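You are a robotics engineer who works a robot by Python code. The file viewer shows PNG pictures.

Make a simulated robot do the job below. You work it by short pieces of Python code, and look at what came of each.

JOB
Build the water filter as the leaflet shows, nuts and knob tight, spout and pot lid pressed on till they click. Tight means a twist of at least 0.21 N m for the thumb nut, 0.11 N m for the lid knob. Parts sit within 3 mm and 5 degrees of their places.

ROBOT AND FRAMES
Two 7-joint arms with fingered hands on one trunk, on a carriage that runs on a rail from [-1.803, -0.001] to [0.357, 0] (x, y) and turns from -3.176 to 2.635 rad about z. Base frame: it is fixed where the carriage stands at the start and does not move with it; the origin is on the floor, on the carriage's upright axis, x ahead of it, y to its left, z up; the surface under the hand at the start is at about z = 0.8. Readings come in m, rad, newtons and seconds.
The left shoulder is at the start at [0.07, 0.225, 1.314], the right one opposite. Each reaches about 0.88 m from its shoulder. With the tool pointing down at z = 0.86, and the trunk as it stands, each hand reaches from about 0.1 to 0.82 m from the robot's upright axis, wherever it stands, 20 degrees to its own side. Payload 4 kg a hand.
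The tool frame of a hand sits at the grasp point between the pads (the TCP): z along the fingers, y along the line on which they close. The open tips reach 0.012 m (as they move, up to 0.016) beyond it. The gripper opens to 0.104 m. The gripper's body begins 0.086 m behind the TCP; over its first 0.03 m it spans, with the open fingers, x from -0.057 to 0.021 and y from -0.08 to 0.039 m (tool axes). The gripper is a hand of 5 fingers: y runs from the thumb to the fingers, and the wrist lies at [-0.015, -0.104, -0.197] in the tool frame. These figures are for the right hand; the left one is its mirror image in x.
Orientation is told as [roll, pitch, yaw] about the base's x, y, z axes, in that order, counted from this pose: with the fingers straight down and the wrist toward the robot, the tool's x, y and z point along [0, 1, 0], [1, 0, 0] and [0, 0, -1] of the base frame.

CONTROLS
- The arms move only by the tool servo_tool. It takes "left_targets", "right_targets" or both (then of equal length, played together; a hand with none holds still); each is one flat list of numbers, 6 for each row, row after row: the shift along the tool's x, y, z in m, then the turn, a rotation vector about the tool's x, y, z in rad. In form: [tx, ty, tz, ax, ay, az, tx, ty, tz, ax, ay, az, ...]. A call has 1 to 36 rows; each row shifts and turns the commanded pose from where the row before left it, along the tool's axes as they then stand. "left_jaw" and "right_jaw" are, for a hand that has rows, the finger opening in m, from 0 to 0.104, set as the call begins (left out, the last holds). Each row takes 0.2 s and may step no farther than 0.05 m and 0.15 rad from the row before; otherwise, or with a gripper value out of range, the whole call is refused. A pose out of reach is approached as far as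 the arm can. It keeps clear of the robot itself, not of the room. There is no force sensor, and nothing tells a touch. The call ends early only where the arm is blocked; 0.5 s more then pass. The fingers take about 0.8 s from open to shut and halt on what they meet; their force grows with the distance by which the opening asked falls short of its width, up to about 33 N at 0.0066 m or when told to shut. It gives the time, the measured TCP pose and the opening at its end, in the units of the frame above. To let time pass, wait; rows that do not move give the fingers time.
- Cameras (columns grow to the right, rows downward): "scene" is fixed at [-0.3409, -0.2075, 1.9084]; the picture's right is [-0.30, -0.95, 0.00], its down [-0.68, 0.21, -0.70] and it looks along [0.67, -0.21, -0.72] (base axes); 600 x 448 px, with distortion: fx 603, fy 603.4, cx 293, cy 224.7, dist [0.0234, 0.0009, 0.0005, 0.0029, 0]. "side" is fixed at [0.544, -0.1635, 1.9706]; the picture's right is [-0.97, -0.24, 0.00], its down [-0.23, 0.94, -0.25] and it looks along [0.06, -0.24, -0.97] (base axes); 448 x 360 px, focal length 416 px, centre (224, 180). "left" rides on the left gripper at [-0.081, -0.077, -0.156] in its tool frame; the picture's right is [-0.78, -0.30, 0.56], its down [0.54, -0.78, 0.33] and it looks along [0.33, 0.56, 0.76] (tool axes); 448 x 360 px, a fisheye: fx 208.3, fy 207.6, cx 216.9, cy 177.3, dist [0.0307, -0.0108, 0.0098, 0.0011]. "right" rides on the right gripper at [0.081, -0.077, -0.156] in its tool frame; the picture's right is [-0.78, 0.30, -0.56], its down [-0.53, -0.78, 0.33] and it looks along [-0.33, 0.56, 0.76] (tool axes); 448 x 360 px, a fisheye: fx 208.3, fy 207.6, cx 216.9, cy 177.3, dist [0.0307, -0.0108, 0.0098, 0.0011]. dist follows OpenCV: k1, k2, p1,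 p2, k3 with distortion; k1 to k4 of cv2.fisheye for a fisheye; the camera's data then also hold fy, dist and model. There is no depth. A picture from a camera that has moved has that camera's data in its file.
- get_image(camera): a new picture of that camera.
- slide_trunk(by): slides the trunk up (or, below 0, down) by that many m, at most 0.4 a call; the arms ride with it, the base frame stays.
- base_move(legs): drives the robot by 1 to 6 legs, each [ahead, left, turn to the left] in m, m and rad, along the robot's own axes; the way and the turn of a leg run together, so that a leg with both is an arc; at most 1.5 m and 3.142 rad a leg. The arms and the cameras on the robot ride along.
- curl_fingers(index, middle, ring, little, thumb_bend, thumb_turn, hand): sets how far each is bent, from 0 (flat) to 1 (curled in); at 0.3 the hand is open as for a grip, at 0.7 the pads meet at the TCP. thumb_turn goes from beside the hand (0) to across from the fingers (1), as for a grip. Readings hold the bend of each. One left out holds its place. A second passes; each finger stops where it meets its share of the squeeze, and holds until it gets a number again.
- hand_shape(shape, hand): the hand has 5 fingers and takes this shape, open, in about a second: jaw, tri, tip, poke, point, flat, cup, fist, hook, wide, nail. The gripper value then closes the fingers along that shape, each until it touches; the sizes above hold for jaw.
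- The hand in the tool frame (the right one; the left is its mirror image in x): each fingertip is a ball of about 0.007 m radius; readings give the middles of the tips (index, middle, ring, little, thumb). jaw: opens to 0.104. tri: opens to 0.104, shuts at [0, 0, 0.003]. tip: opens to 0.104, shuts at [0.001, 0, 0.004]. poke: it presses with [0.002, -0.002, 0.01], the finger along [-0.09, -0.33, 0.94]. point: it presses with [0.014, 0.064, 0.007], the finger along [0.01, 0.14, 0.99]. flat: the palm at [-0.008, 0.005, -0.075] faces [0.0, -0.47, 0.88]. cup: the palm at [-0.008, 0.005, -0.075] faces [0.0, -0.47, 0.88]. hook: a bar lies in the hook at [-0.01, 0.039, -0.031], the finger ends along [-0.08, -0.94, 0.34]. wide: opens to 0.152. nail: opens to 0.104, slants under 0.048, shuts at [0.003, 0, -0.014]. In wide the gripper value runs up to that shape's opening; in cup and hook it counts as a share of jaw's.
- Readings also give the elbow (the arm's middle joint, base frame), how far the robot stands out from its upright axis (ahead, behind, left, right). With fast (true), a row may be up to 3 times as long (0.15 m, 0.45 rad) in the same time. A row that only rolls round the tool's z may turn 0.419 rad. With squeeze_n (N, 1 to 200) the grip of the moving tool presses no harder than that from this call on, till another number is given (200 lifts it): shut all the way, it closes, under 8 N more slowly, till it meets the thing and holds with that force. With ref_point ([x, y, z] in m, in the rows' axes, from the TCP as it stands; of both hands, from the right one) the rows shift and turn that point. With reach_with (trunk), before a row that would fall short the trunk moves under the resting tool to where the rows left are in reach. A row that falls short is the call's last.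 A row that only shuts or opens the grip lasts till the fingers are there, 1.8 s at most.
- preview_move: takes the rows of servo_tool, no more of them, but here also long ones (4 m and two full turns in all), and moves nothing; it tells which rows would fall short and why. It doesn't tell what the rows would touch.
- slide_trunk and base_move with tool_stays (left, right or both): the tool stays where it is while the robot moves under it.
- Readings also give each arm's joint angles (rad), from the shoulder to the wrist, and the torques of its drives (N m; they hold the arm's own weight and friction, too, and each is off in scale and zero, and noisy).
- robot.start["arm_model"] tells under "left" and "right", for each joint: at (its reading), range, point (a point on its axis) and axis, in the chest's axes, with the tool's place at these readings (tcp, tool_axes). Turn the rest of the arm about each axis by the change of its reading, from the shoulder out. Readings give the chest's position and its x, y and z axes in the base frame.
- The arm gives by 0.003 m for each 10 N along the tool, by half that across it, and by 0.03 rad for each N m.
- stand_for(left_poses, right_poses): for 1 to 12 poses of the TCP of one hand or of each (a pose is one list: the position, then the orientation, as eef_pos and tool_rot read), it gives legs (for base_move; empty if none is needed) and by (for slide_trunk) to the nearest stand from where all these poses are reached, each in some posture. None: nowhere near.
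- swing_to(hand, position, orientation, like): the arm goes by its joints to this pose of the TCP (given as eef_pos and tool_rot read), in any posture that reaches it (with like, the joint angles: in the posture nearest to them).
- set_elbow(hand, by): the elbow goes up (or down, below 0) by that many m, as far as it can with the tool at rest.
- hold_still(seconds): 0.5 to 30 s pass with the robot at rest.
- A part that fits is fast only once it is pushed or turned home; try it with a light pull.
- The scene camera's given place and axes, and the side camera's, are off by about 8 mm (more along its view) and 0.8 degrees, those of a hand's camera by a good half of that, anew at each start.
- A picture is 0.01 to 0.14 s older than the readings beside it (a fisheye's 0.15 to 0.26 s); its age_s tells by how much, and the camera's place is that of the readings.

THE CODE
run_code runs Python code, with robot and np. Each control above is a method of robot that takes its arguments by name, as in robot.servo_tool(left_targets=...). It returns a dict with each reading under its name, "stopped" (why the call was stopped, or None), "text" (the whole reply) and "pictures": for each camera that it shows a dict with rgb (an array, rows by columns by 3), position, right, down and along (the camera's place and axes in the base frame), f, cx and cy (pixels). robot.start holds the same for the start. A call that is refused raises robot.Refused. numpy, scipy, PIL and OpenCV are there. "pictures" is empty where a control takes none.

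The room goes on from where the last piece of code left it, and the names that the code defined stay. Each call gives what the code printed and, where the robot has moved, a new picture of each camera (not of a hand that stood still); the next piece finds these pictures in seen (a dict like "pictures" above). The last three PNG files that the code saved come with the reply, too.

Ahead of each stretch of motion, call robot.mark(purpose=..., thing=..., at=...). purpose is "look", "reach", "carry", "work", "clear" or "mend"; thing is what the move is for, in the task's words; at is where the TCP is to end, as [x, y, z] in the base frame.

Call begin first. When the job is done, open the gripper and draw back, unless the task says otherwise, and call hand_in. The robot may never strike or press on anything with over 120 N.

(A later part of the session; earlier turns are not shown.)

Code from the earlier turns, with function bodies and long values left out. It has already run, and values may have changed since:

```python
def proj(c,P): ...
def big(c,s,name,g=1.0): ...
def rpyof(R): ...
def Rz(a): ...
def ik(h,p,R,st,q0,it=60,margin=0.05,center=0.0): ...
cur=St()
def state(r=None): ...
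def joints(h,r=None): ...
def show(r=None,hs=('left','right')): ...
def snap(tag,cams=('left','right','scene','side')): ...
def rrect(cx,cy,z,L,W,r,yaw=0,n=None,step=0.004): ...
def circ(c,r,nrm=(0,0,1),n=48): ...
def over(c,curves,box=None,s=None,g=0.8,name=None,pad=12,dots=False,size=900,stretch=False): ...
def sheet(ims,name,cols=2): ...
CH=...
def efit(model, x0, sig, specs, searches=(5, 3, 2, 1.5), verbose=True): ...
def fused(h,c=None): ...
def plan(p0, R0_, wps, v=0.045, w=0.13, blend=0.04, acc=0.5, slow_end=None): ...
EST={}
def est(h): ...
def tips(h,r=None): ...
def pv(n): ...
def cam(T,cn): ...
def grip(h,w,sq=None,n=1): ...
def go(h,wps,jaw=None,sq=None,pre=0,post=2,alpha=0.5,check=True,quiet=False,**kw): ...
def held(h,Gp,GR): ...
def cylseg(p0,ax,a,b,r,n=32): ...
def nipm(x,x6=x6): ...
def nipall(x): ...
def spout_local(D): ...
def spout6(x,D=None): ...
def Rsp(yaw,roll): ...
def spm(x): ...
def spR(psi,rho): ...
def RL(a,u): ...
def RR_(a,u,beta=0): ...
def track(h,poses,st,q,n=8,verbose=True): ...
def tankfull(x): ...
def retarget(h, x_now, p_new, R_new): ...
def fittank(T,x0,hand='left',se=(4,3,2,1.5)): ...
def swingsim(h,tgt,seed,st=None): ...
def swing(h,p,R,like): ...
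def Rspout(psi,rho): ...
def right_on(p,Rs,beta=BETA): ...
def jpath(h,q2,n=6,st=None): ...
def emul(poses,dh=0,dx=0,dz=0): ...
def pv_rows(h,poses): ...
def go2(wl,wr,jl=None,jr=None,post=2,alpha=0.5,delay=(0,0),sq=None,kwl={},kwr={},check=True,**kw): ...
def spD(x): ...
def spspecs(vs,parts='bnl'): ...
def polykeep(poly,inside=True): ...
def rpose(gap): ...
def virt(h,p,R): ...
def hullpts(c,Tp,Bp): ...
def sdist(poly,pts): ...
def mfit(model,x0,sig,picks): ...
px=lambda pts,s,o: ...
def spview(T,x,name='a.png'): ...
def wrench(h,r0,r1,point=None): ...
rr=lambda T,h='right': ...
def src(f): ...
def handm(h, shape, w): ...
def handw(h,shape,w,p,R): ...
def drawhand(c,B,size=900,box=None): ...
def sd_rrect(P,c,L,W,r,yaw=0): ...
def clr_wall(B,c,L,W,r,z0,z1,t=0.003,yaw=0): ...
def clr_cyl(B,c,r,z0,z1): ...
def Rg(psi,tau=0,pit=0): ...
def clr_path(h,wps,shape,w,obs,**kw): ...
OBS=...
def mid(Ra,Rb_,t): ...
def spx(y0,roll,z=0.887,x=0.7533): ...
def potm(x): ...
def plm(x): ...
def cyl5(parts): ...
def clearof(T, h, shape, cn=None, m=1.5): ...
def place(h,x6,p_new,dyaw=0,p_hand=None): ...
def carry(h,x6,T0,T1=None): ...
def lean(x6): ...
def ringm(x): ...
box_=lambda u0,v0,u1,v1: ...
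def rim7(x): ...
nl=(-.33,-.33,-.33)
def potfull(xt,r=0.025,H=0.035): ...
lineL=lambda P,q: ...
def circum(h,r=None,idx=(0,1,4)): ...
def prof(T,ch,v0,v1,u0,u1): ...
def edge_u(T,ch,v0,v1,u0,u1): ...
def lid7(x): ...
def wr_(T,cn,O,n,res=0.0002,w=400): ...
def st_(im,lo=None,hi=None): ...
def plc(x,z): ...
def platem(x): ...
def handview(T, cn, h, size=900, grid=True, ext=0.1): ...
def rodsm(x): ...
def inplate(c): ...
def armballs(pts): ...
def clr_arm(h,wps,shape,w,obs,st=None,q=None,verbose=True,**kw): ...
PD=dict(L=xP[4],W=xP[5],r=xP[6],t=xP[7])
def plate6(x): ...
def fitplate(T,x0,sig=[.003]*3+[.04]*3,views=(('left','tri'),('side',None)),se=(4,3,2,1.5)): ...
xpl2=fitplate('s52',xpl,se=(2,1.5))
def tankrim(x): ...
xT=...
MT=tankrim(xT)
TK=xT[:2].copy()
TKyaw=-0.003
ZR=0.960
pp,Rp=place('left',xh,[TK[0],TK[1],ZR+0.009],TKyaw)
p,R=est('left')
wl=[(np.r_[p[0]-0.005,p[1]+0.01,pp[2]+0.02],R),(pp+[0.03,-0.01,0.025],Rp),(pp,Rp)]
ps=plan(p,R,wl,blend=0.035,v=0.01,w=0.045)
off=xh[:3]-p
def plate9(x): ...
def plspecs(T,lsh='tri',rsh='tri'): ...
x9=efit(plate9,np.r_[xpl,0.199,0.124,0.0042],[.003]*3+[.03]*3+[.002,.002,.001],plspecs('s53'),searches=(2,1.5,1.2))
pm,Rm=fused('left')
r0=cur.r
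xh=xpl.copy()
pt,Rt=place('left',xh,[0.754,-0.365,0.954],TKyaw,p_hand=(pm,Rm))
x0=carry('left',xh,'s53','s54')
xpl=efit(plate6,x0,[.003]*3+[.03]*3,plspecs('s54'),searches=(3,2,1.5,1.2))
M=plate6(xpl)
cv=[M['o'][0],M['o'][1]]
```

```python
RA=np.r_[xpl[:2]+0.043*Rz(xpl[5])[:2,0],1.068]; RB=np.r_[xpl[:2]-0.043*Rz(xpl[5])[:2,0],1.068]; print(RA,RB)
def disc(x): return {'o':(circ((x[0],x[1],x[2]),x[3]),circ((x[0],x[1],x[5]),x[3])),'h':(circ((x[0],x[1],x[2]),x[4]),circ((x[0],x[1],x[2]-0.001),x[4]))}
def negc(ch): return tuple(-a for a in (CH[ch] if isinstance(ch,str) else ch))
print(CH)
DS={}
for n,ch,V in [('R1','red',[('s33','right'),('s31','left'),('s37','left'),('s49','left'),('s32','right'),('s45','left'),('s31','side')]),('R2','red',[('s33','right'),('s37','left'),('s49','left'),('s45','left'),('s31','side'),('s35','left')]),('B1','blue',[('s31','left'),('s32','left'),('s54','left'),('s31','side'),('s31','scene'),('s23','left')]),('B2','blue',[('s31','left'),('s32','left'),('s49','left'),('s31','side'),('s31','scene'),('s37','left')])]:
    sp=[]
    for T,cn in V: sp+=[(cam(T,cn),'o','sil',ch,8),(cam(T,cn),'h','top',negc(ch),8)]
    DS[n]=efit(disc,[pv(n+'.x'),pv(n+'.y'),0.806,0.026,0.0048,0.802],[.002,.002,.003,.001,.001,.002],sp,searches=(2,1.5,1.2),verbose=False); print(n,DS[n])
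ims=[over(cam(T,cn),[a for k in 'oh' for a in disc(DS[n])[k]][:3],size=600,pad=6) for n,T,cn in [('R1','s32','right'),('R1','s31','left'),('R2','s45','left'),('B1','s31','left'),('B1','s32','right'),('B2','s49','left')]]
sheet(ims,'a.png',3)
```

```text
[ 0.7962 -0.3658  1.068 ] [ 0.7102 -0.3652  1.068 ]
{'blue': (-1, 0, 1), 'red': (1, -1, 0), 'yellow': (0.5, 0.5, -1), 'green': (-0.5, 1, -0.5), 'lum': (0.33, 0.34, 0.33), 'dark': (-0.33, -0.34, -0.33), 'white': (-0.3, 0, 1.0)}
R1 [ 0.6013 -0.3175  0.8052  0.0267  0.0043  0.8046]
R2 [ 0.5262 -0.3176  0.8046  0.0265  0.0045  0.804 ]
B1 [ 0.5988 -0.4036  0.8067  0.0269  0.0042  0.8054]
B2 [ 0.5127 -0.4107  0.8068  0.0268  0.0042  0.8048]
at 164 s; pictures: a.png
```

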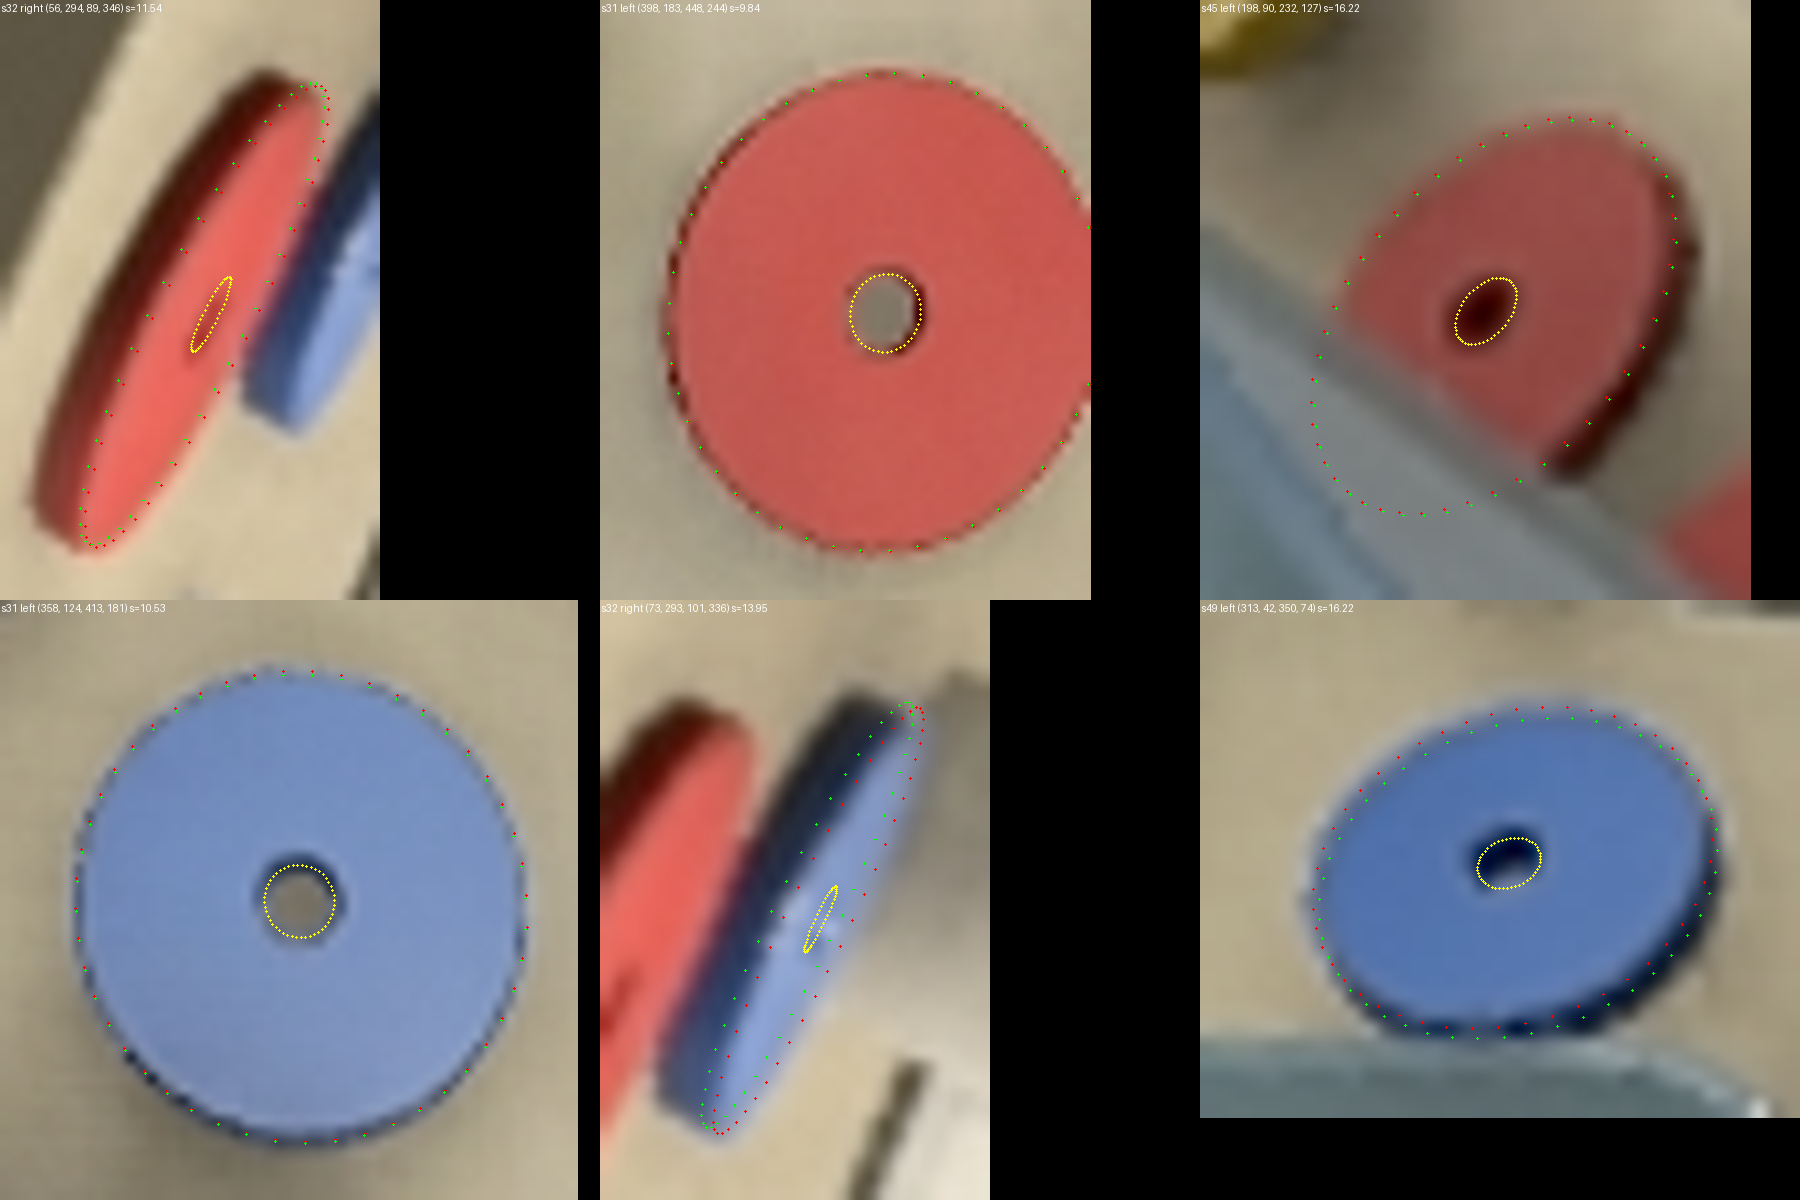

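```python
ZT=0.8005
PARTS={'R1':(0.6013,-0.3175,0.027,0.8055),'R2':(0.5262,-0.3176,0.027,0.8055),'B1':(0.5988,-0.4036,0.027,0.8075),'B2':(0.5127,-0.4107,0.027,0.8075),'N1':(0.443,-0.3102,0.0145,0.814),'N2':(0.4406,-0.5731,0.0145,0.814),
 'S1':(0.7991,-0.5231,0.0256,0.874),'S2':(0.5996,-0.4818,0.0256,0.874),'C1':(0.6983,-0.5804,0.016,0.874),'C2':(0.463,-0.4915,0.016,0.874),'K':(0.443,-0.419,0.016,0.826)}
def obsall(skip=(),top=0.977,rods=True):
    O={k:OBS[k] for k in ('stand','spout','wall','table')}
    O['asm']=lambda B:clr_wall(B,TK,0.2,0.125,0.02,0.85,top,0.004)
    O['floor']=lambda B:clr_wall(B,TK,0.2,0.125,0.02,0.85,0.9646,0.125)
    if rods: O['rodA']=lambda B:clr_cyl(B,RA,0.004,0.96,1.068); O['rodB']=lambda B:clr_cyl(B,RB,0.004,0.96,1.068)
    O['tray']=lambda B:clr_wall(B,(0.305,-0.33),0.2,0.11,0.01,0.8,0.83,0.11)
    O['utank']=lambda B:clr_wall(B,(0.305,-0.76),0.19,0.115,0.017,0.8,0.925,0.115)
    O['leaf']=lambda B:np.where((B[:,0]>0.456-B[:,3])&(B[:,0]<0.877+B[:,3])&(B[:,2]<1.065+B[:,3]),(B[:,1]+0.653)*0.866+(B[:,2]-0.805)*0.5-B[:,3],1)
    O['back']=lambda B:B[:,1]+0.853-B[:,3]
    for n,(x,y,r,z) in PARTS.items():
        if n not in skip: O[n]=lambda B,x=x,y=y,r=r,z=z:clr_cyl(B,(x,y),r,0.8,z)
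    for n in skip: O.pop(n,None)
    return O
def chkpose(h,p,R,shape,w,O,st,seed=None,lim=0.02):
    q,e,er,pts=ik(h,np.array(p),R,st,joints(h) if seed is None else seed,center=0.05); B=np.vstack([handw(h,shape,w,p,R),armballs(pts)])
    return 'ik %.3f'%(e+.2*er),np.round(q,2),np.round(pts[3],2),{n:(round(float(f(B).min()),3),int(f(B).argmin())) for n,f in O.items() if f(B).min()<lim}
for zc in (1.275,1.35,1.42):
    s_=(0.3533,-0.75,zc); print('chest',zc)
    for n,p_,R_,sh,w_ in [('R1',(0.6013,-0.3175,0.8105),Rg(-1.2,0.5),'tip',0.064),('R2',(0.5262,-0.3176,0.8105),Rg(-0.4,0.5),'tip',0.064),('rodA',(*RA[:2],1.09),Rg(0,0.5),'tip',0.054),('rodA',(*RA[:2],0.978),Rg(0,0.5),'tip',0.062),('rodB',(*RB[:2],1.09),Rg(0,0.5),'tip',0.054),('rodB',(*RB[:2],0.978),Rg(0,0.5),'tip',0.062),
        ('rodA',(*RA[:2],1.15),Rg(-0.3,0.25),'tri',0.05),('rodB',(*RB[:2],1.15),Rg(-0.3,0.25),'tri',0.05),('S1',(0.7991,-0.5231,0.862),Rg(-0.2,0.25),'tri',0.066),('C1',(0.6983,-0.5804,0.862),Rg(-0.5,0.25),'tri',0.05),('C2',(0.463,-0.4915,0.862),Rg(-0.7,0.25),'tri',0.05),('N1',(0.443,-0.3102,0.811),Rg(-0.3,0),'tri',0.045)]:
        print('  ',n,*chkpose('right',p_,R_,sh,w_,obsall(skip=(n,) if n in PARTS else ()),s_))
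```

```text
chest 1.275
   R1 ik 0.000 [-0.33  0.15 -0.48  2.08 -0.35 -0.98  1.2 ] [ 0.15 -0.18  0.95] {'table': (-0.001, 60), 'R2': (0.016, 32), 'B1': (0.017, 7)}
   R2 ik 0.000 [-0.25  0.69 -0.43  2.09  0.76 -0.77  0.33] [ 0.07 -0.33  1.01] {'table': (-0.001, 60), 'R1': (0.007, 8), 'B2': (0.009, 30)}
   rodA ik 0.000 [ 0.89  0.11 -0.47  1.49  1.05 -1.57  0.18] [ 0.43 -0.42  1.08] {}
   rodA ik 0.000 [ 0.73  0.14 -0.53  1.41  1.02 -1.38  0.02] [ 0.4  -0.4   1.03] {'asm': (0.006, 30), 'floor': (0.004, 60), 'rodA': (0.013, 15)}
   rodB ik 0.000 [ 0.75  0.28 -0.42  1.81  1.15 -1.65  0.28] [ 0.37 -0.44  1.05] {}
   rodB ik 0.000 [ 0.56  0.32 -0.48  1.73  1.08 -1.43  0.09] [ 0.32 -0.41  1.01] {'asm': (0.006, 30), 'floor': (0.004, 60), 'rodB': (0.013, 15)}
   rodA ik 0.000 [ 0.99  0.05 -0.53  1.69  0.67 -1.76  0.5 ] [ 0.46 -0.42  1.1 ] {}
   rodB ik 0.000 [ 0.92  0.26 -0.53  2.    0.84 -1.84  0.63] [ 0.4  -0.46  1.09] {}
   S1 ik 0.000 [ 0.78  0.18 -0.52  0.98  0.88 -1.06 -0.25] [ 0.4  -0.42  1.05] {}
   C1 ik 0.000 [ 0.55  0.39 -0.39  1.33  0.75 -1.08  0.05] [ 0.3  -0.43  1.01] {}
   C2 ik 0.000 [-0.32  0.8  -0.03  2.13  0.7  -0.95  0.46] [ 0.04 -0.35  1.04] {}
   N1 ik 0.000 [-0.45  0.81 -0.55  2.35  0.02 -0.92  0.54] [ 0.02 -0.33  1.05] {'table': (-0.001, 8), 'tray': (-0.004, 62), 'R2': (0.016, 7)}
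chest 1.35
   R1 ik 0.000 [-0.35  0.11 -0.43  1.84 -0.4  -0.74  1.23] [ 0.16 -0.17  1.03] {'table': (-0.001, 60), 'R2': (0.016, 32), 'B1': (0.017, 7)}
   R2 ik 0.000 [-0.19  0.68 -0.59  1.85  0.8  -0.55  0.24] [ 0.09 -0.34  1.08] {'table': (-0.001, 60), 'R1': (0.007, 8), 'B2': (0.009, 30)}
   rodA ik 0.000 [ 0.77  0.14 -0.51  1.45  1.02 -1.44  0.08] [ 0.41 -0.41  1.12] {}
   rodA ik 0.000 [ 0.66  0.14 -0.57  1.29  1.03 -1.23 -0.11] [ 0.39 -0.39  1.09] {'asm': (0.006, 30), 'floor': (0.004, 60), 'rodA': (0.013, 15)}
   rodB ik 0.000 [ 0.61  0.31 -0.46  1.77  1.1  -1.51  0.16] [ 0.33 -0.42  1.09] {}
   rodB ik 0.000 [ 0.48  0.33 -0.53  1.61  1.08 -1.28 -0.04] [ 0.3  -0.4   1.07] {'asm': (0.006, 30), 'floor': (0.004, 60), 'rodB': (0.013, 15)}
   rodA ik 0.000 [ 0.83  0.08 -0.57  1.71  0.61 -1.63  0.45] [ 0.43 -0.4   1.13] {}
   rodB ik 0.000 [ 0.7   0.24 -0.51  2.02  0.69 -1.73  0.51] [ 0.37 -0.42  1.11] {}
   S1 ik 0.000 [ 0.79  0.12 -0.54  0.7   0.96 -0.87 -0.44] [ 0.42 -0.41  1.12] {}
   C1 ik 0.000 [ 0.53  0.35 -0.44  1.13  0.79 -0.89 -0.06] [ 0.31 -0.41  1.08] {}
   C2 ik 0.000 [-0.29  0.78 -0.19  1.93  0.64 -0.74  0.43] [ 0.05 -0.35  1.11] {}
   N1 ik 0.000 [-0.43  0.73 -0.6   2.11 -0.05 -0.73  0.54] [ 0.03 -0.31  1.11] {'table': (-0.001, 8), 'tray': (-0.004, 62), 'R2': (0.016, 7)}
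chest 1.42
   R1 ik 0.000 [-0.32  0.03 -0.36  1.58 -0.47 -0.52  1.26] [ 0.18 -0.15  1.09] {'table': (-0.001, 60), 'R2': (0.016, 32), 'B1': (0.017, 7)}
   R2 ik 0.000 [-0.06  0.66 -0.8   1.58  0.92 -0.33  0.14] [ 0.11 -0.36  1.14] {'table': (-0.001, 60), 'R1': (0.007, 8), 'B2': (0.009, 30)}
   rodA ik 0.000 [ 0.69  0.14 -0.55  1.36  1.02 -1.32 -0.03] [ 0.39 -0.4   1.17] {}
   rodA ik 0.000 [ 0.62  0.12 -0.61  1.11  1.07 -1.1  -0.26] [ 0.39 -0.38  1.15] {'asm': (0.006, 30), 'floor': (0.004, 60), 'rodA': (0.013, 15)}
   rodB ik 0.000 [ 0.52  0.33 -0.5   1.68  1.08 -1.37  0.04] [ 0.31 -0.41  1.15] {}
   rodB ik 0.000 [ 0.44  0.32 -0.59  1.46  1.1  -1.13 -0.18] [ 0.3  -0.39  1.13] {'asm': (0.006, 30), 'floor': (0.004, 60), 'rodB': (0.013, 15)}
   rodA ik 0.000 [ 0.7   0.11 -0.6   1.68  0.55 -1.48  0.4 ] [ 0.4  -0.39  1.17] {}
   rodB ik 0.000 [ 0.55  0.27 -0.54  1.98  0.61 -1.57  0.44] [ 0.33 -0.4   1.15] {}
   S1 ik 0.045 [ 0.97 -0.06 -0.46  0.08  1.25 -0.63 -0.99] [ 0.48 -0.39  1.24] {}
   C1 ik 0.000 [ 0.57  0.29 -0.5   0.84  0.92 -0.7  -0.24] [ 0.33 -0.41  1.15] {}
   C2 ik 0.000 [-0.23  0.74 -0.33  1.72  0.62 -0.56  0.4 ] [ 0.07 -0.35  1.17] {}
   N1 ik 0.000 [-0.39  0.63 -0.64  1.85 -0.11 -0.56  0.53] [ 0.05 -0.29  1.15] {'table': (-0.001, 8), 'tray': (-0.004, 62), 'R2': (0.016, 7)}
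at 164 s; pictures: none, as the robot has not moved
```

```python
robot.mark(purpose='clear',thing='white plate with the rods',at=[0.88,-0.245,0.95])
grip('left',0.104,n=2)
cur.r=robot.slide_trunk(by=0.07); EST.clear(); show()
cur.r=robot.hand_shape(shape='tip',hand='right')
snap('s55')
x0=np.r_[0.7535,-0.3653,0.9556,0,0,-0.005]
xpl=efit(plate6,x0,[.003]*3+[.03]*3,plspecs('s55',rsh='tip'),searches=(3,2,1.5,1.2)); M=plate6(xpl)
cv=[M['o'][0],M['o'][1],M['at'][0][::3],M['bt'][0][::3]]
sheet([over(cam('s55',cn),cv,size=900,pad=20) for cn in ('right','left')],'a.png')
```

```text
left grip w 0.0984 tips [[-0.0085, 0.059, 0.0033], [0.0079, 0.0587, 0.0035], [0.0247, -0.0065, -0.0566], [0.0364, -0.0077, -0.0632], [0.0, -0.0603, 0.0006]] bend [0.3, 0.3, 0.96, 0.97, 0.13, 0.97] pos [0.7538, -0.3655, 1.0323] None
t 166.6 stopped None base [0.3533, 0.0007, -0.75] chest z 1.344
  left [0.7536, -0.365, 1.1007] [-0.719, 0.005, -0.014] w 0.0983 tri q [0.567, 0.227, -0.88, 2.087, -0.143, -1.696, 1.859] elb [0.7423, 0.0335, 1.0673] tq [13.24, -1.52, 3.27, 4.27, -0.54, 0.58, 0.08]
  right [0.5719, -0.2991, 1.0184] [-0.003, -0.004, -0.301] w 0.0418 tri q [0.115, 0.387, -0.653, 2.461, 0.178, -1.669, 0.407] elb [0.2118, -0.3345, 1.0262] tq [5.97, -0.38, 3.66, 6.13, -0.17, 0.65, 0.25]
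x [ 0.7534 -0.3657  0.9553 -0.0193 -0.0095 -0.0035] 
sd [0.0001 0.0001 0.0002 0.0031 0.0025 0.0019] 
 [('s55', 'left', 'o', 83, 0.2), ('s55', 'left', 'i', 84, 0.23), ('s55', 'left', 'f', 83, 0.14), ('s55', 'left', 'a', 27, 0.59), ('s55', 'right', 'o', 82, 0.32), ('s55', 'right', 'i', 43, 0.74), ('s55', 'right', 'f', 41, 0.4), ('s55', 'side', 'o', 65, 0.3), ('s55', 'side', 'i', 34, 0.21), ('s55', 'scene', 'o', 72, 0.12), ('s55', 'scene', 'i', 47, 0.38)]
at 167 s; pictures: scene, right, left, side, a.png
```

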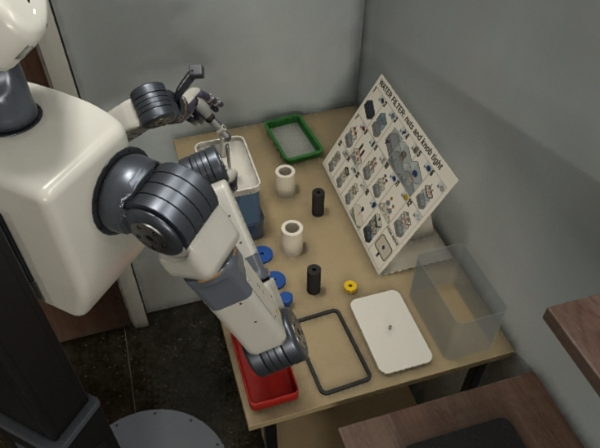

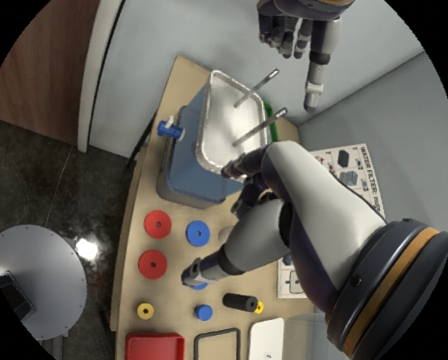

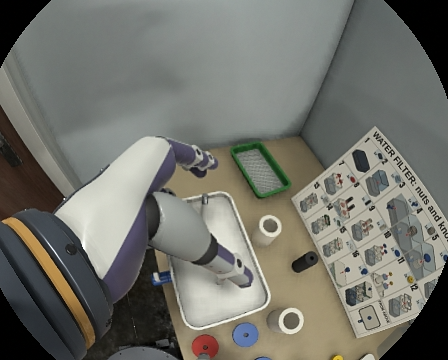

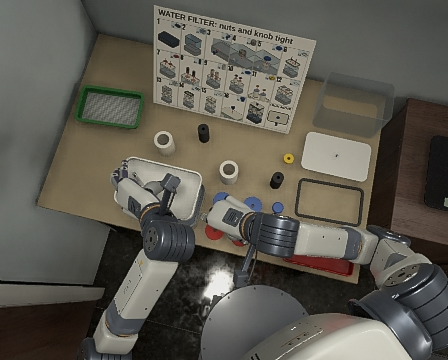

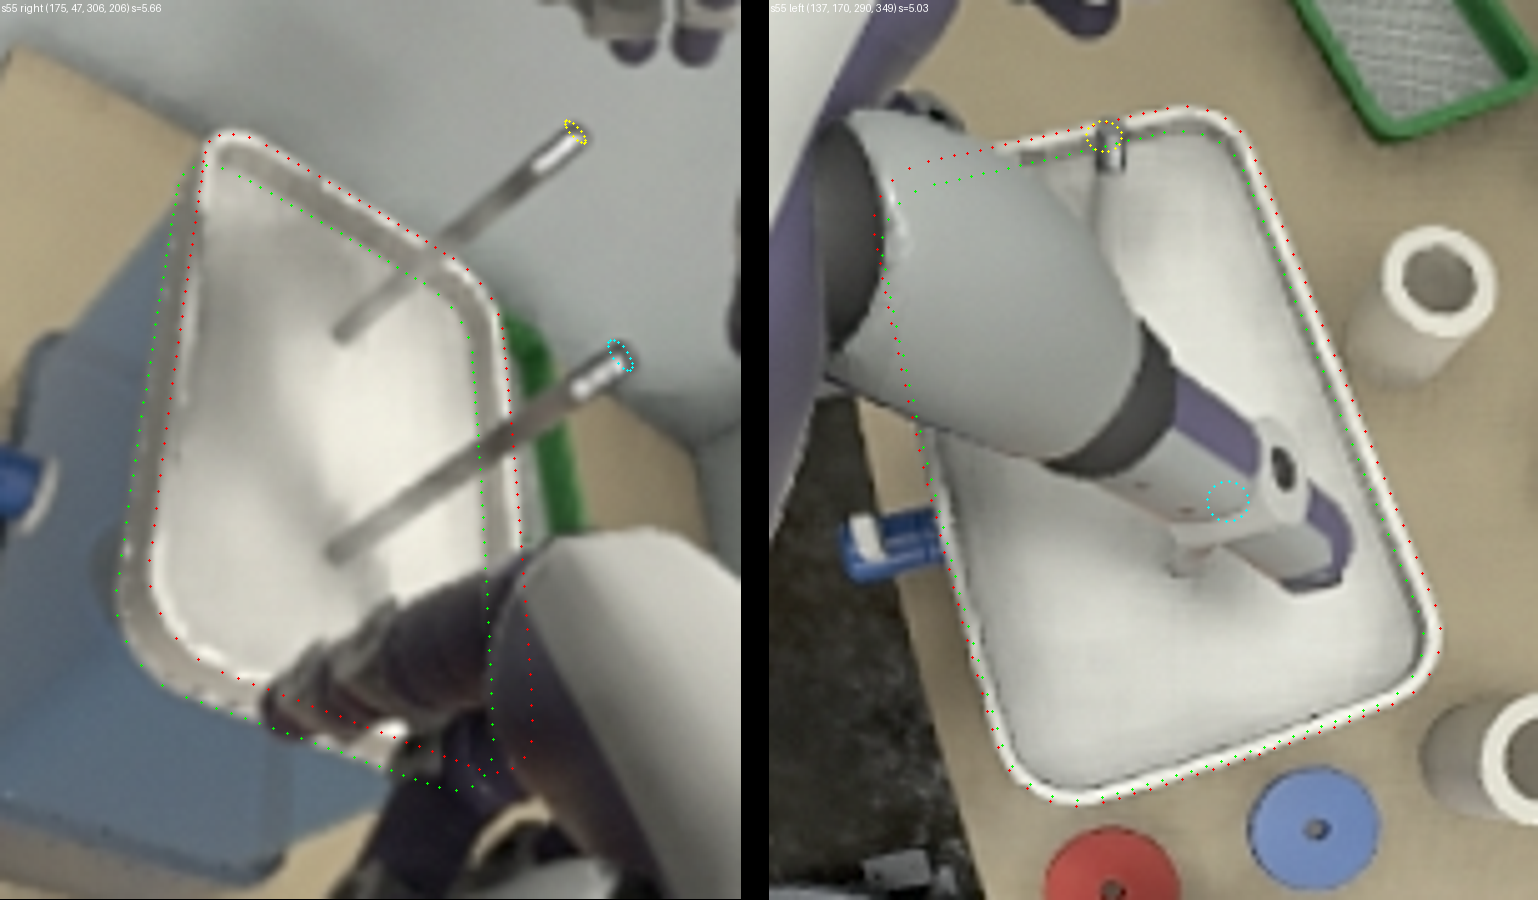

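```python
st=state()
def tcp(ball,R): return np.array(ball,float)-R[:,2]*0.0035
for psi in (-0.6,-0.8,-1.0):
    R_=Rg(psi,0.5); print(psi,*chkpose('right',tcp((*PARTS['R1'][:2],0.8075),R_),R_,'tip',0.064,obsall(skip=('R1',)),st,lim=0.03))
for p_,R_ in [((0.89,-0.245,0.95),Rg(-0.75,-0.72)),((0.90,-0.25,0.98),Rg(-0.9,-0.72)),((0.90,-0.25,1.0),Rg(-1.0,-0.6))]:
    vc=virt('left',p_,R_); print(vc['position'],np.round(proj(vc,np.array([RA,RB,RA-[0,0,0.1],RB-[0,0,0.1],RA+[0,0,0.08],[0.753,-0.365,1.14]]))).tolist(),chkpose('left',p_,R_,'tri',0.04,obsall(),st,lim=0.05))
```

```text
-0.6 ik 0.000 [-0.14  0.43 -0.54  1.8   0.44 -0.68  0.53] [ 0.14 -0.29  1.03] {'stand': (0.004, 3), 'table': (-0.001, 60), 'asm': (0.009, 3), 'floor': (0.009, 3), 'R2': (0.012, 61), 'B1': (0.008, 30)}
-0.8 ik 0.000 [-0.23  0.33 -0.48  1.84  0.15 -0.69  0.77] [ 0.14 -0.25  1.02] {'stand': (0.012, 3), 'table': (-0.001, 60), 'asm': (0.016, 3), 'floor': (0.016, 3), 'R2': (0.018, 61), 'B1': (0.013, 30)}
-1.0 ik 0.000 [-0.3   0.22 -0.45  1.86 -0.12 -0.72  1.  ] [ 0.15 -0.21  1.02] {'stand': (0.021, 8), 'table': (-0.001, 60), 'asm': (0.025, 3), 'floor': (0.025, 3), 'R2': (0.021, 34), 'B1': (0.021, 6)}
[ 0.863  -0.1605  1.1188] [[387.0, 95.0], [451.0, 140.0], [340.0, 165.0], [394.0, 196.0], [429.0, 16.0], [467.0, 53.0]] ('ik 0.000', array([ 0.66,  0.98, -1.12,  1.67,  1.22, -0.36,  0.77]), array([0.84, 0.23, 1.19]), {})
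[ 0.886  -0.1624  1.1488] [[364.0, 111.0], [423.0, 144.0], [324.0, 172.0], [375.0, 194.0], [402.0, 41.0], [435.0, 72.0]] ('ik 0.000', array([ 0.68,  0.95, -1.  ,  1.59,  1.6 , -0.55,  0.32]), array([0.84, 0.22, 1.19]), {})
[ 0.8775 -0.1725  1.1728] [[347.0, 104.0], [411.0, 126.0], [317.0, 165.0], [370.0, 178.0], [376.0, 31.0], [413.0, 56.0]] ('ik 0.000', array([ 0.7 ,  0.92, -0.92,  1.63,  1.48, -0.72,  0.32]), array([0.85, 0.21, 1.19]), {})
at 167 s; pictures: none, as the robot has not moved
```

```python
PLW=(np.array([0.865,-0.225,0.965]),Rg(-1.3,-0.65))
vc=virt('left',*PLW); print(vc['position'],np.round(proj(vc,np.array([RA,RB,RA-[0,0,0.1],RB-[0,0,0.1],RA+[0,0,0.08],[0.753,-0.365,1.14]]))).tolist())
pl,Rl=est('left'); pr,Rr=est('right')
wl=[(pl+[0.03,0.08,0.0],mid(Rl,PLW[1],0.25)),PLW]
Rw=Rg(-0.85,0.5); pw=tcp((*PARTS['R1'][:2],0.8075),Rw)
wr=[(pw+[-0.004,0,0.06],Rw),(pw+[0,0,0.012],Rw)]
clr_arm('left',wl,'tri',0.06,obsall()); clr_arm('right',wr,'tip',0.07,obsall(skip=('R1',)))
robot.mark(purpose='reach',thing='first red washer',at=[float(a) for a in pw])
go2(wl,wr,jl=0.05,jr=0.066,post=3,slow_end=0.3)
snap('s56'); c=cam('s56','right'); print(tips('right'))
xw=efit(disc,np.r_[DS['R1'][:2],0.8055,0.0268,0.0048,0.8035],[.003,.003,1e-5,1e-5,1e-5,1e-5],[(c,'o','sil','red',8,clearof('s56','right','tip')),(c,'h','top',negc('red'),8)],searches=(3,2,1.5))
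over(c,[disc(xw)['o'][0],disc(xw)['h'][0]]+[t[None] for t in tips('right')[[0,4]]],size=800,pad=25,name='a.png'); big(cam('s56','left'),2.5,'b.png')
```

```text
[ 0.8747 -0.142   1.1364] [[282.0, 47.0], [348.0, 60.0], [267.0, 117.0], [322.0, 121.0], [295.0, -25.0], [334.0, -7.0]]
left ikerr 0.000 qend [ 0.5   0.78 -0.63  1.5   1.64 -1.02 -0.17] q6 max 1.66 q4 max 2.27 elb [0.81 0.19 1.13] {'asm': (0.031, 8, array([ 0.848, -0.238,  0.994])), 'floor': (0.037, 8, array([ 0.858, -0.231,  0.977])), 'rodA': (0.019, 17, array([ 0.757, -0.359,  1.102])), 'rodB': (0.025, 60, array([ 0.757, -0.359,  1.102]))}
right ikerr 0.000 qend [-0.11  0.51 -0.71  1.89 -0.03 -0.72  1.21] q6 max 1.62 q4 max 2.45 elb [ 0.13 -0.31  1.04] {'stand': (0.013, 3, array([ 0.6  , -0.319,  0.823])), 'table': (0.011, 60, array([ 0.6  , -0.319,  0.823])), 'asm': (0.016, 3, array([ 0.6  , -0.319,  0.823])), 'floor': (0.016, 3, array([ 0.6  , -0.319,  0.823])), 'R2': (0.026, 60, array([ 0.6  , -0.319,  0.823])), 'B1': (0.025, 30, array([ 0.6  , -0.319,  0.823]))}
left 15 rows; at [ 0.8654 -0.2242  0.9661] err mm [0.4 0.8 1.1] rot [ 2. -3.  6.] w 0.0497 q [0.597, 0.862, -0.824, 1.518, 1.752, -0.902, -0.173] elb [0.8338, 0.2039, 1.1585] tq [14.23, 7.68, 5.79, 2.94, 0.69, 0.76, 0.22]
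right 15 rows; at [ 0.5997 -0.3186  0.8209] err mm [-0.3  0.  -1.7] rot [1. 2. 2.] w 0.066 q [-0.283, 0.26, -0.412, 1.892, 0.12, -0.735, 0.731] elb [0.1463, -0.2187, 1.0227] tq [2.18, 0.25, 2.15, 7.88, 0.0, 0.88, 0.16]
[[ 0.6267 -0.3478  0.8174]
 [ 0.5739 -0.3354  0.8578]
 [ 0.5586 -0.3448  0.8575]
 [ 0.5491 -0.3531  0.8566]
 [ 0.5737 -0.2868  0.8188]]
x [ 0.6015 -0.3179  0.8055  0.0268  0.0048  0.8035] 
sd [0.0001 0.0001 0.     0.     0.     0.    ] 
 [('s56', 'right', 'o', 42, 0.1), ('s56', 'right', 'h', 48, 0.39)]
at 171 s; pictures: scene, right, left, side, a.png, b.png
```

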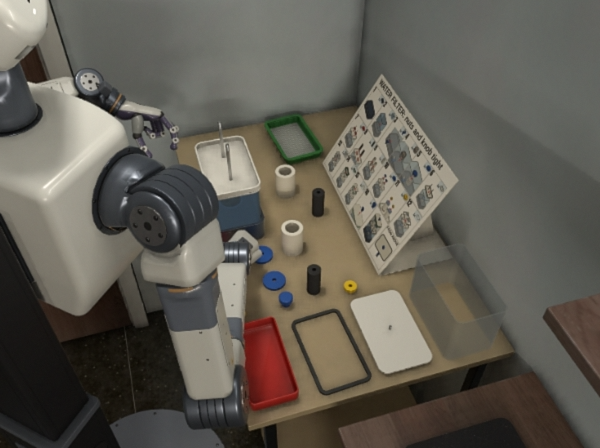

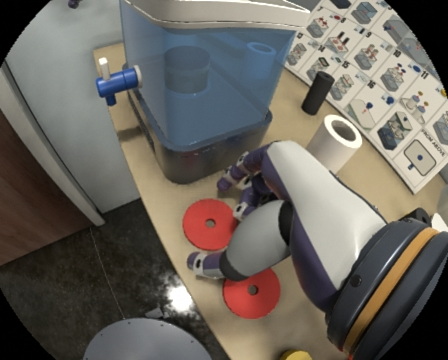

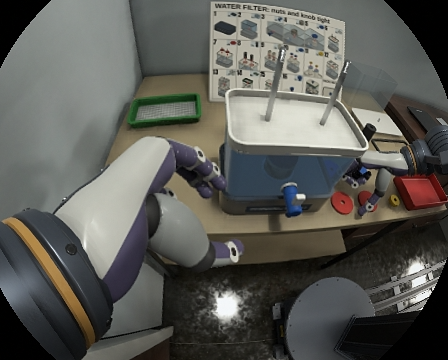

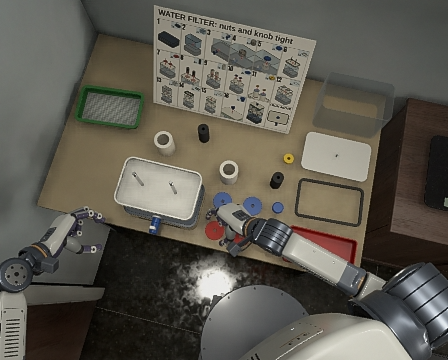

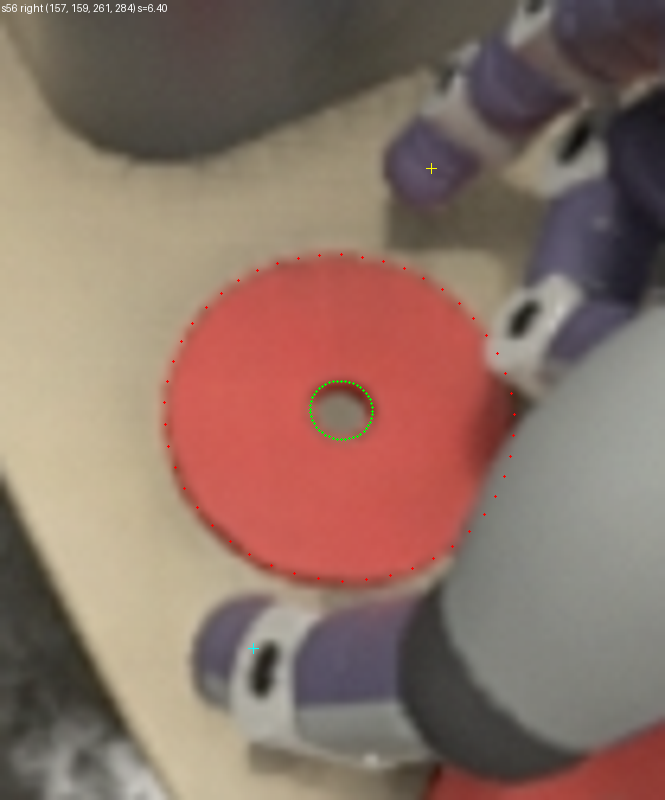

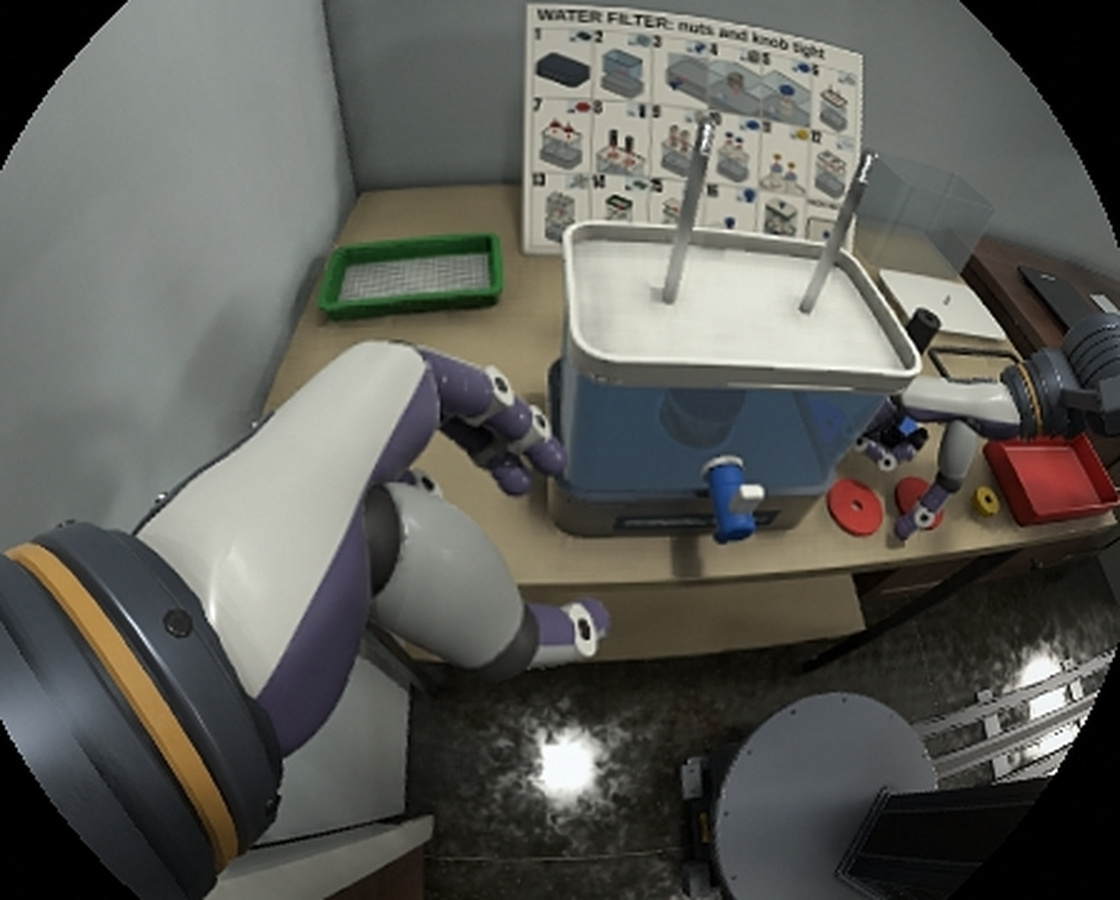

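```python
pm,Rm=fused('right'); EST['right']=(pm,Rm); r0=cur.r
T_=tips('right'); m_=T_[[0,4]].mean(0)
tgt=pm+np.r_[xw[:2]-m_[:2],0.8070-m_[2]]
go('right',[(tgt,Rm)],v=0.008,alpha=0,post=2); print(wrench('right',r0,cur.r),tips('right')[[0,4]])
grip('right',0.0,sq=10); GRASP=fused('right'); print(tips('right')[[0,4]])
robot.mark(purpose='carry',thing='first red washer',at=[float(RA[0]),float(RA[1]),0.975])
p,R=est('right'); go('right',[(p+[0,0,0.024],R)],v=0.008,acc=1,post=2); print(cur.r['right_fingertips'])
snap('s57'); c=cam('s57','right')
wash=cyl5({'o':(0,0.005,0.0268),'h':(0.004,0.005,0.0049)})
x0=np.r_[xw[:2],ZT+fused('right')[0][2]-GRASP[0][2],0,0]
M=wash(x0); sheet([over(c,list(M['o'])+[M['h'][0]],size=800,pad=25),over(cam('s57','left'),list(M['o']),size=800,pad=15)],'a.png')
```

```text
right 5 rows; at [ 0.6015 -0.3198  0.812 ] err mm [ 0.4 -0.6  2.2] rot [ 0. -1. -0.] w 0.066 q [-0.274, 0.257, -0.414, 1.857, 0.124, -0.709, 0.728] elb [0.1437, -0.2185, 1.0199] tq [1.47, 0.37, 1.74, 7.0, 0.01, 0.66, 0.1]
[ 0.49  0.49 -2.18 -0.02 -0.03  0.02] [[ 0.6294 -0.3497  0.8083]
 [ 0.5764 -0.2887  0.8097]]
right grip w 0.0579 tips [[0.001, 0.0343, 0.0035], [-0.0092, -0.0039, -0.0468], [-0.0249, -0.007, -0.055], [-0.0364, -0.0071, -0.0602], [0.0008, -0.036, 0.002]] bend [0.48, 0.93, 0.95, 0.96, 0.47, 1.0] pos [0.602, -0.3199, 0.8121] None
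[[ 0.6266 -0.3439  0.8094]
 [ 0.5794 -0.2918  0.8108]]
right 5 rows; at [ 0.6009 -0.3197  0.8339] err mm [-0.2 -0.4  0.1] rot [-0. -0.  0.] w 0.0118 q [-0.281, 0.26, -0.407, 1.93, 0.122, -0.777, 0.733] elb [0.1438, -0.2199, 1.0206] tq [2.34, 0.11, 1.86, 7.59, 0.0, 0.95, 0.15]
[[0.0002, 0.0098, 0.0052], [-0.0092, -0.0039, -0.0468], [-0.0249, -0.007, -0.055], [-0.0364, -0.0071, -0.0602], [0.0002, -0.0193, 0.0035]]
at 174 s; pictures: scene, right, side, a.png
```

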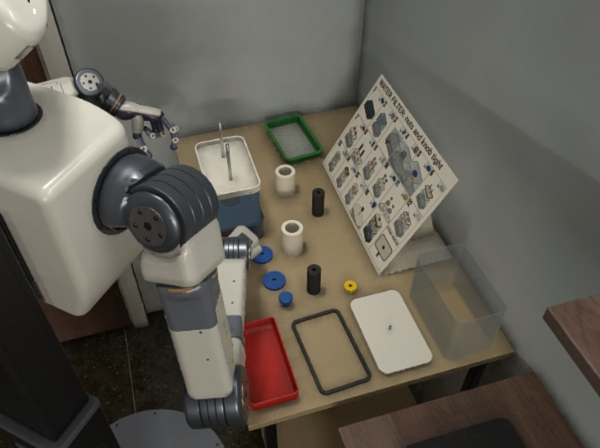

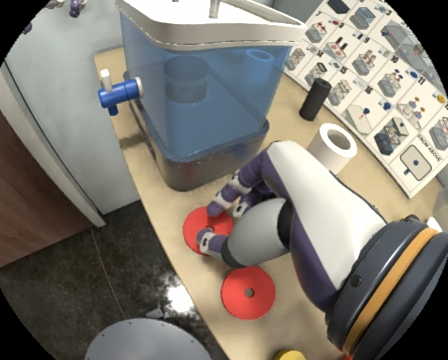

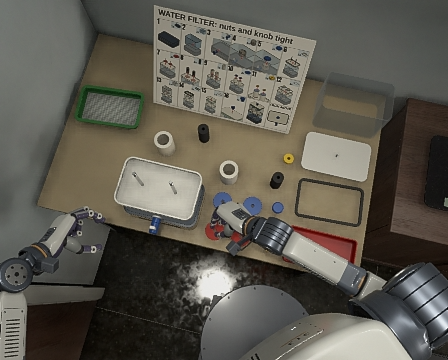

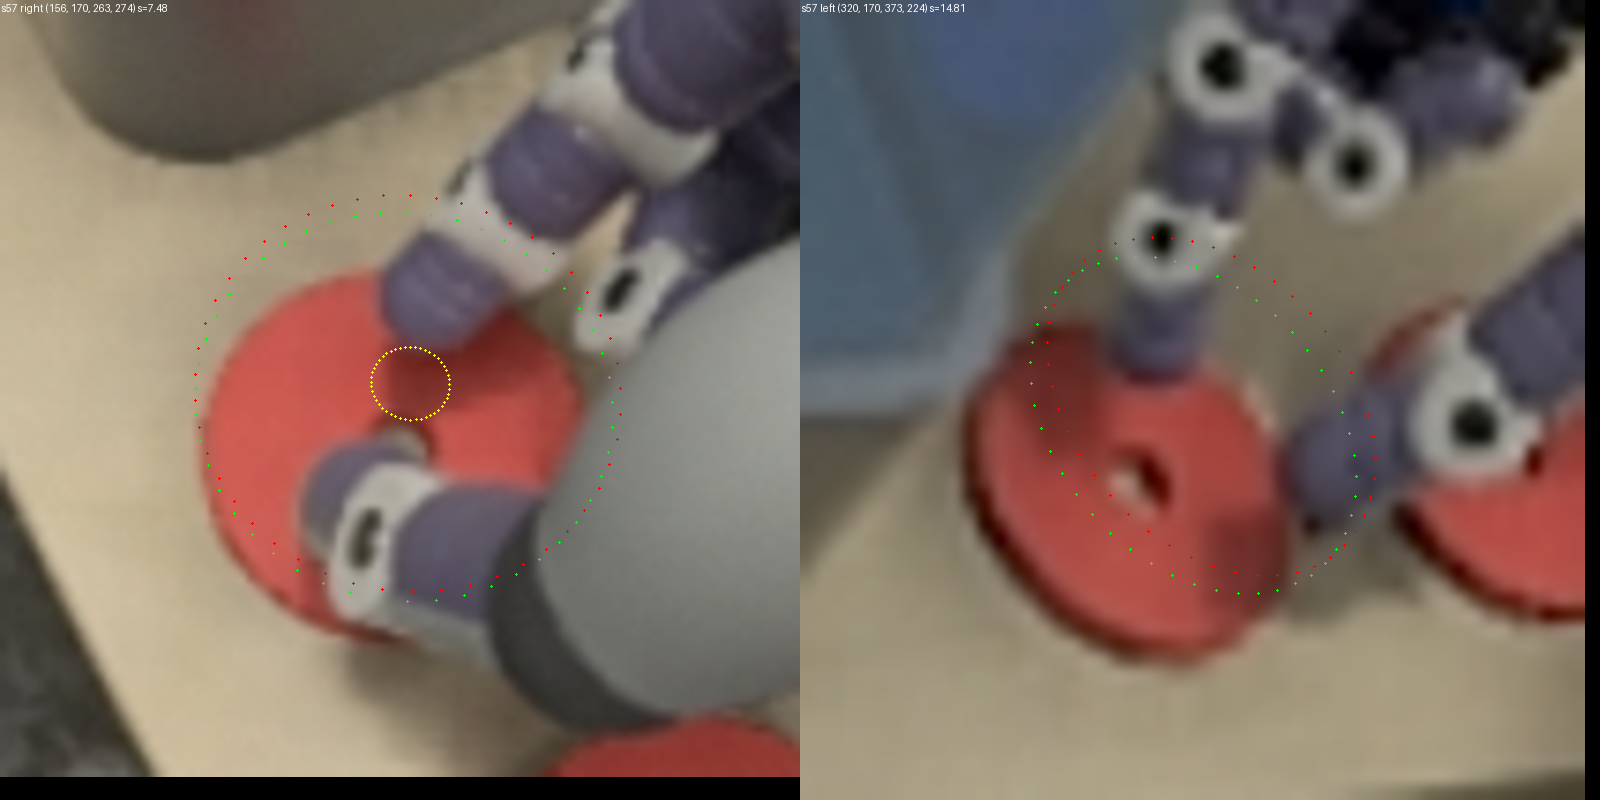

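```python
xw=efit(disc,xw,[.003,.003,1e-5,1e-5,1e-5,1e-5],[(c,'o','sil','red',8,clearof('s57','right','tip')),(cam('s57','left'),'o','sil','red',8,clearof('s57','right','tip',cn='left'))],searches=(3,2,1.5))
robot.mark(purpose='mend',thing='first red washer',at=[0.601,-0.319,0.812])
Rw=Rg(-0.85,0.47); pw=tcp((xw[0],xw[1],0.8088),Rw)+Rw[:,1]*0.0005; print(pw)
r0=cur.r
go('right',[(pw+[0,0,0.012],Rw),(pw,Rw)],jaw=0.059,pre=2,v=0.008,blend=0,alpha=0,post=2); print(wrench('right',r0,cur.r),tips('right')[[0,4]])
grip('right',0.0,sq=14,n=4); print(wrench('right',r0,cur.r))
snap('s58'); c=cam('s58','right')
M=wash(np.r_[xw[:2],ZT,0,0]); sheet([over(c,list(M['o'])+[M['h'][0]],size=800,pad=25),over(cam('s58','left'),list(M['o']),size=800,pad=15)],'a.png')
```

```text
x [ 0.6005 -0.3181  0.8055  0.0268  0.0048  0.8035] 
sd [0.0002 0.0002 0.     0.     0.     0.    ] 
 [('s57', 'right', 'o', 26, 0.05), ('s57', 'left', 'o', 38, 0.28)]
[ 0.5996 -0.3195  0.8119]
right 8 rows; at [ 0.6013 -0.3183  0.8129] err mm [1.7 1.2 1. ] rot [ 4. -0.  1.] w 0.0567 q [-0.276, 0.239, -0.414, 1.868, 0.087, -0.738, 0.724] elb [0.1509, -0.2139, 1.0196] tq [1.86, -0.02, 2.15, 8.13, -0.09, 0.8, 0.21]
[-2.39  0.33  2.28 -0.04  0.08 -0.15] [[ 0.6277 -0.3432  0.8087]
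 [ 0.5796 -0.2891  0.8092]]
right grip w 0.0359 tips [[0.0005, 0.0243, 0.0032], [-0.0077, -0.0049, -0.053], [-0.0248, -0.0059, -0.0609], [-0.0372, -0.0085, -0.0659], [0.0018, -0.0265, 0.0037]] bend [0.57, 0.97, 0.99, 0.99, 0.56, 1.0] pos [0.6011, -0.3197, 0.8165] None
[-1.59  0.9  -2.77 -0.04  0.03 -0.11]
at 178 s; pictures: scene, right, side, a.png
```

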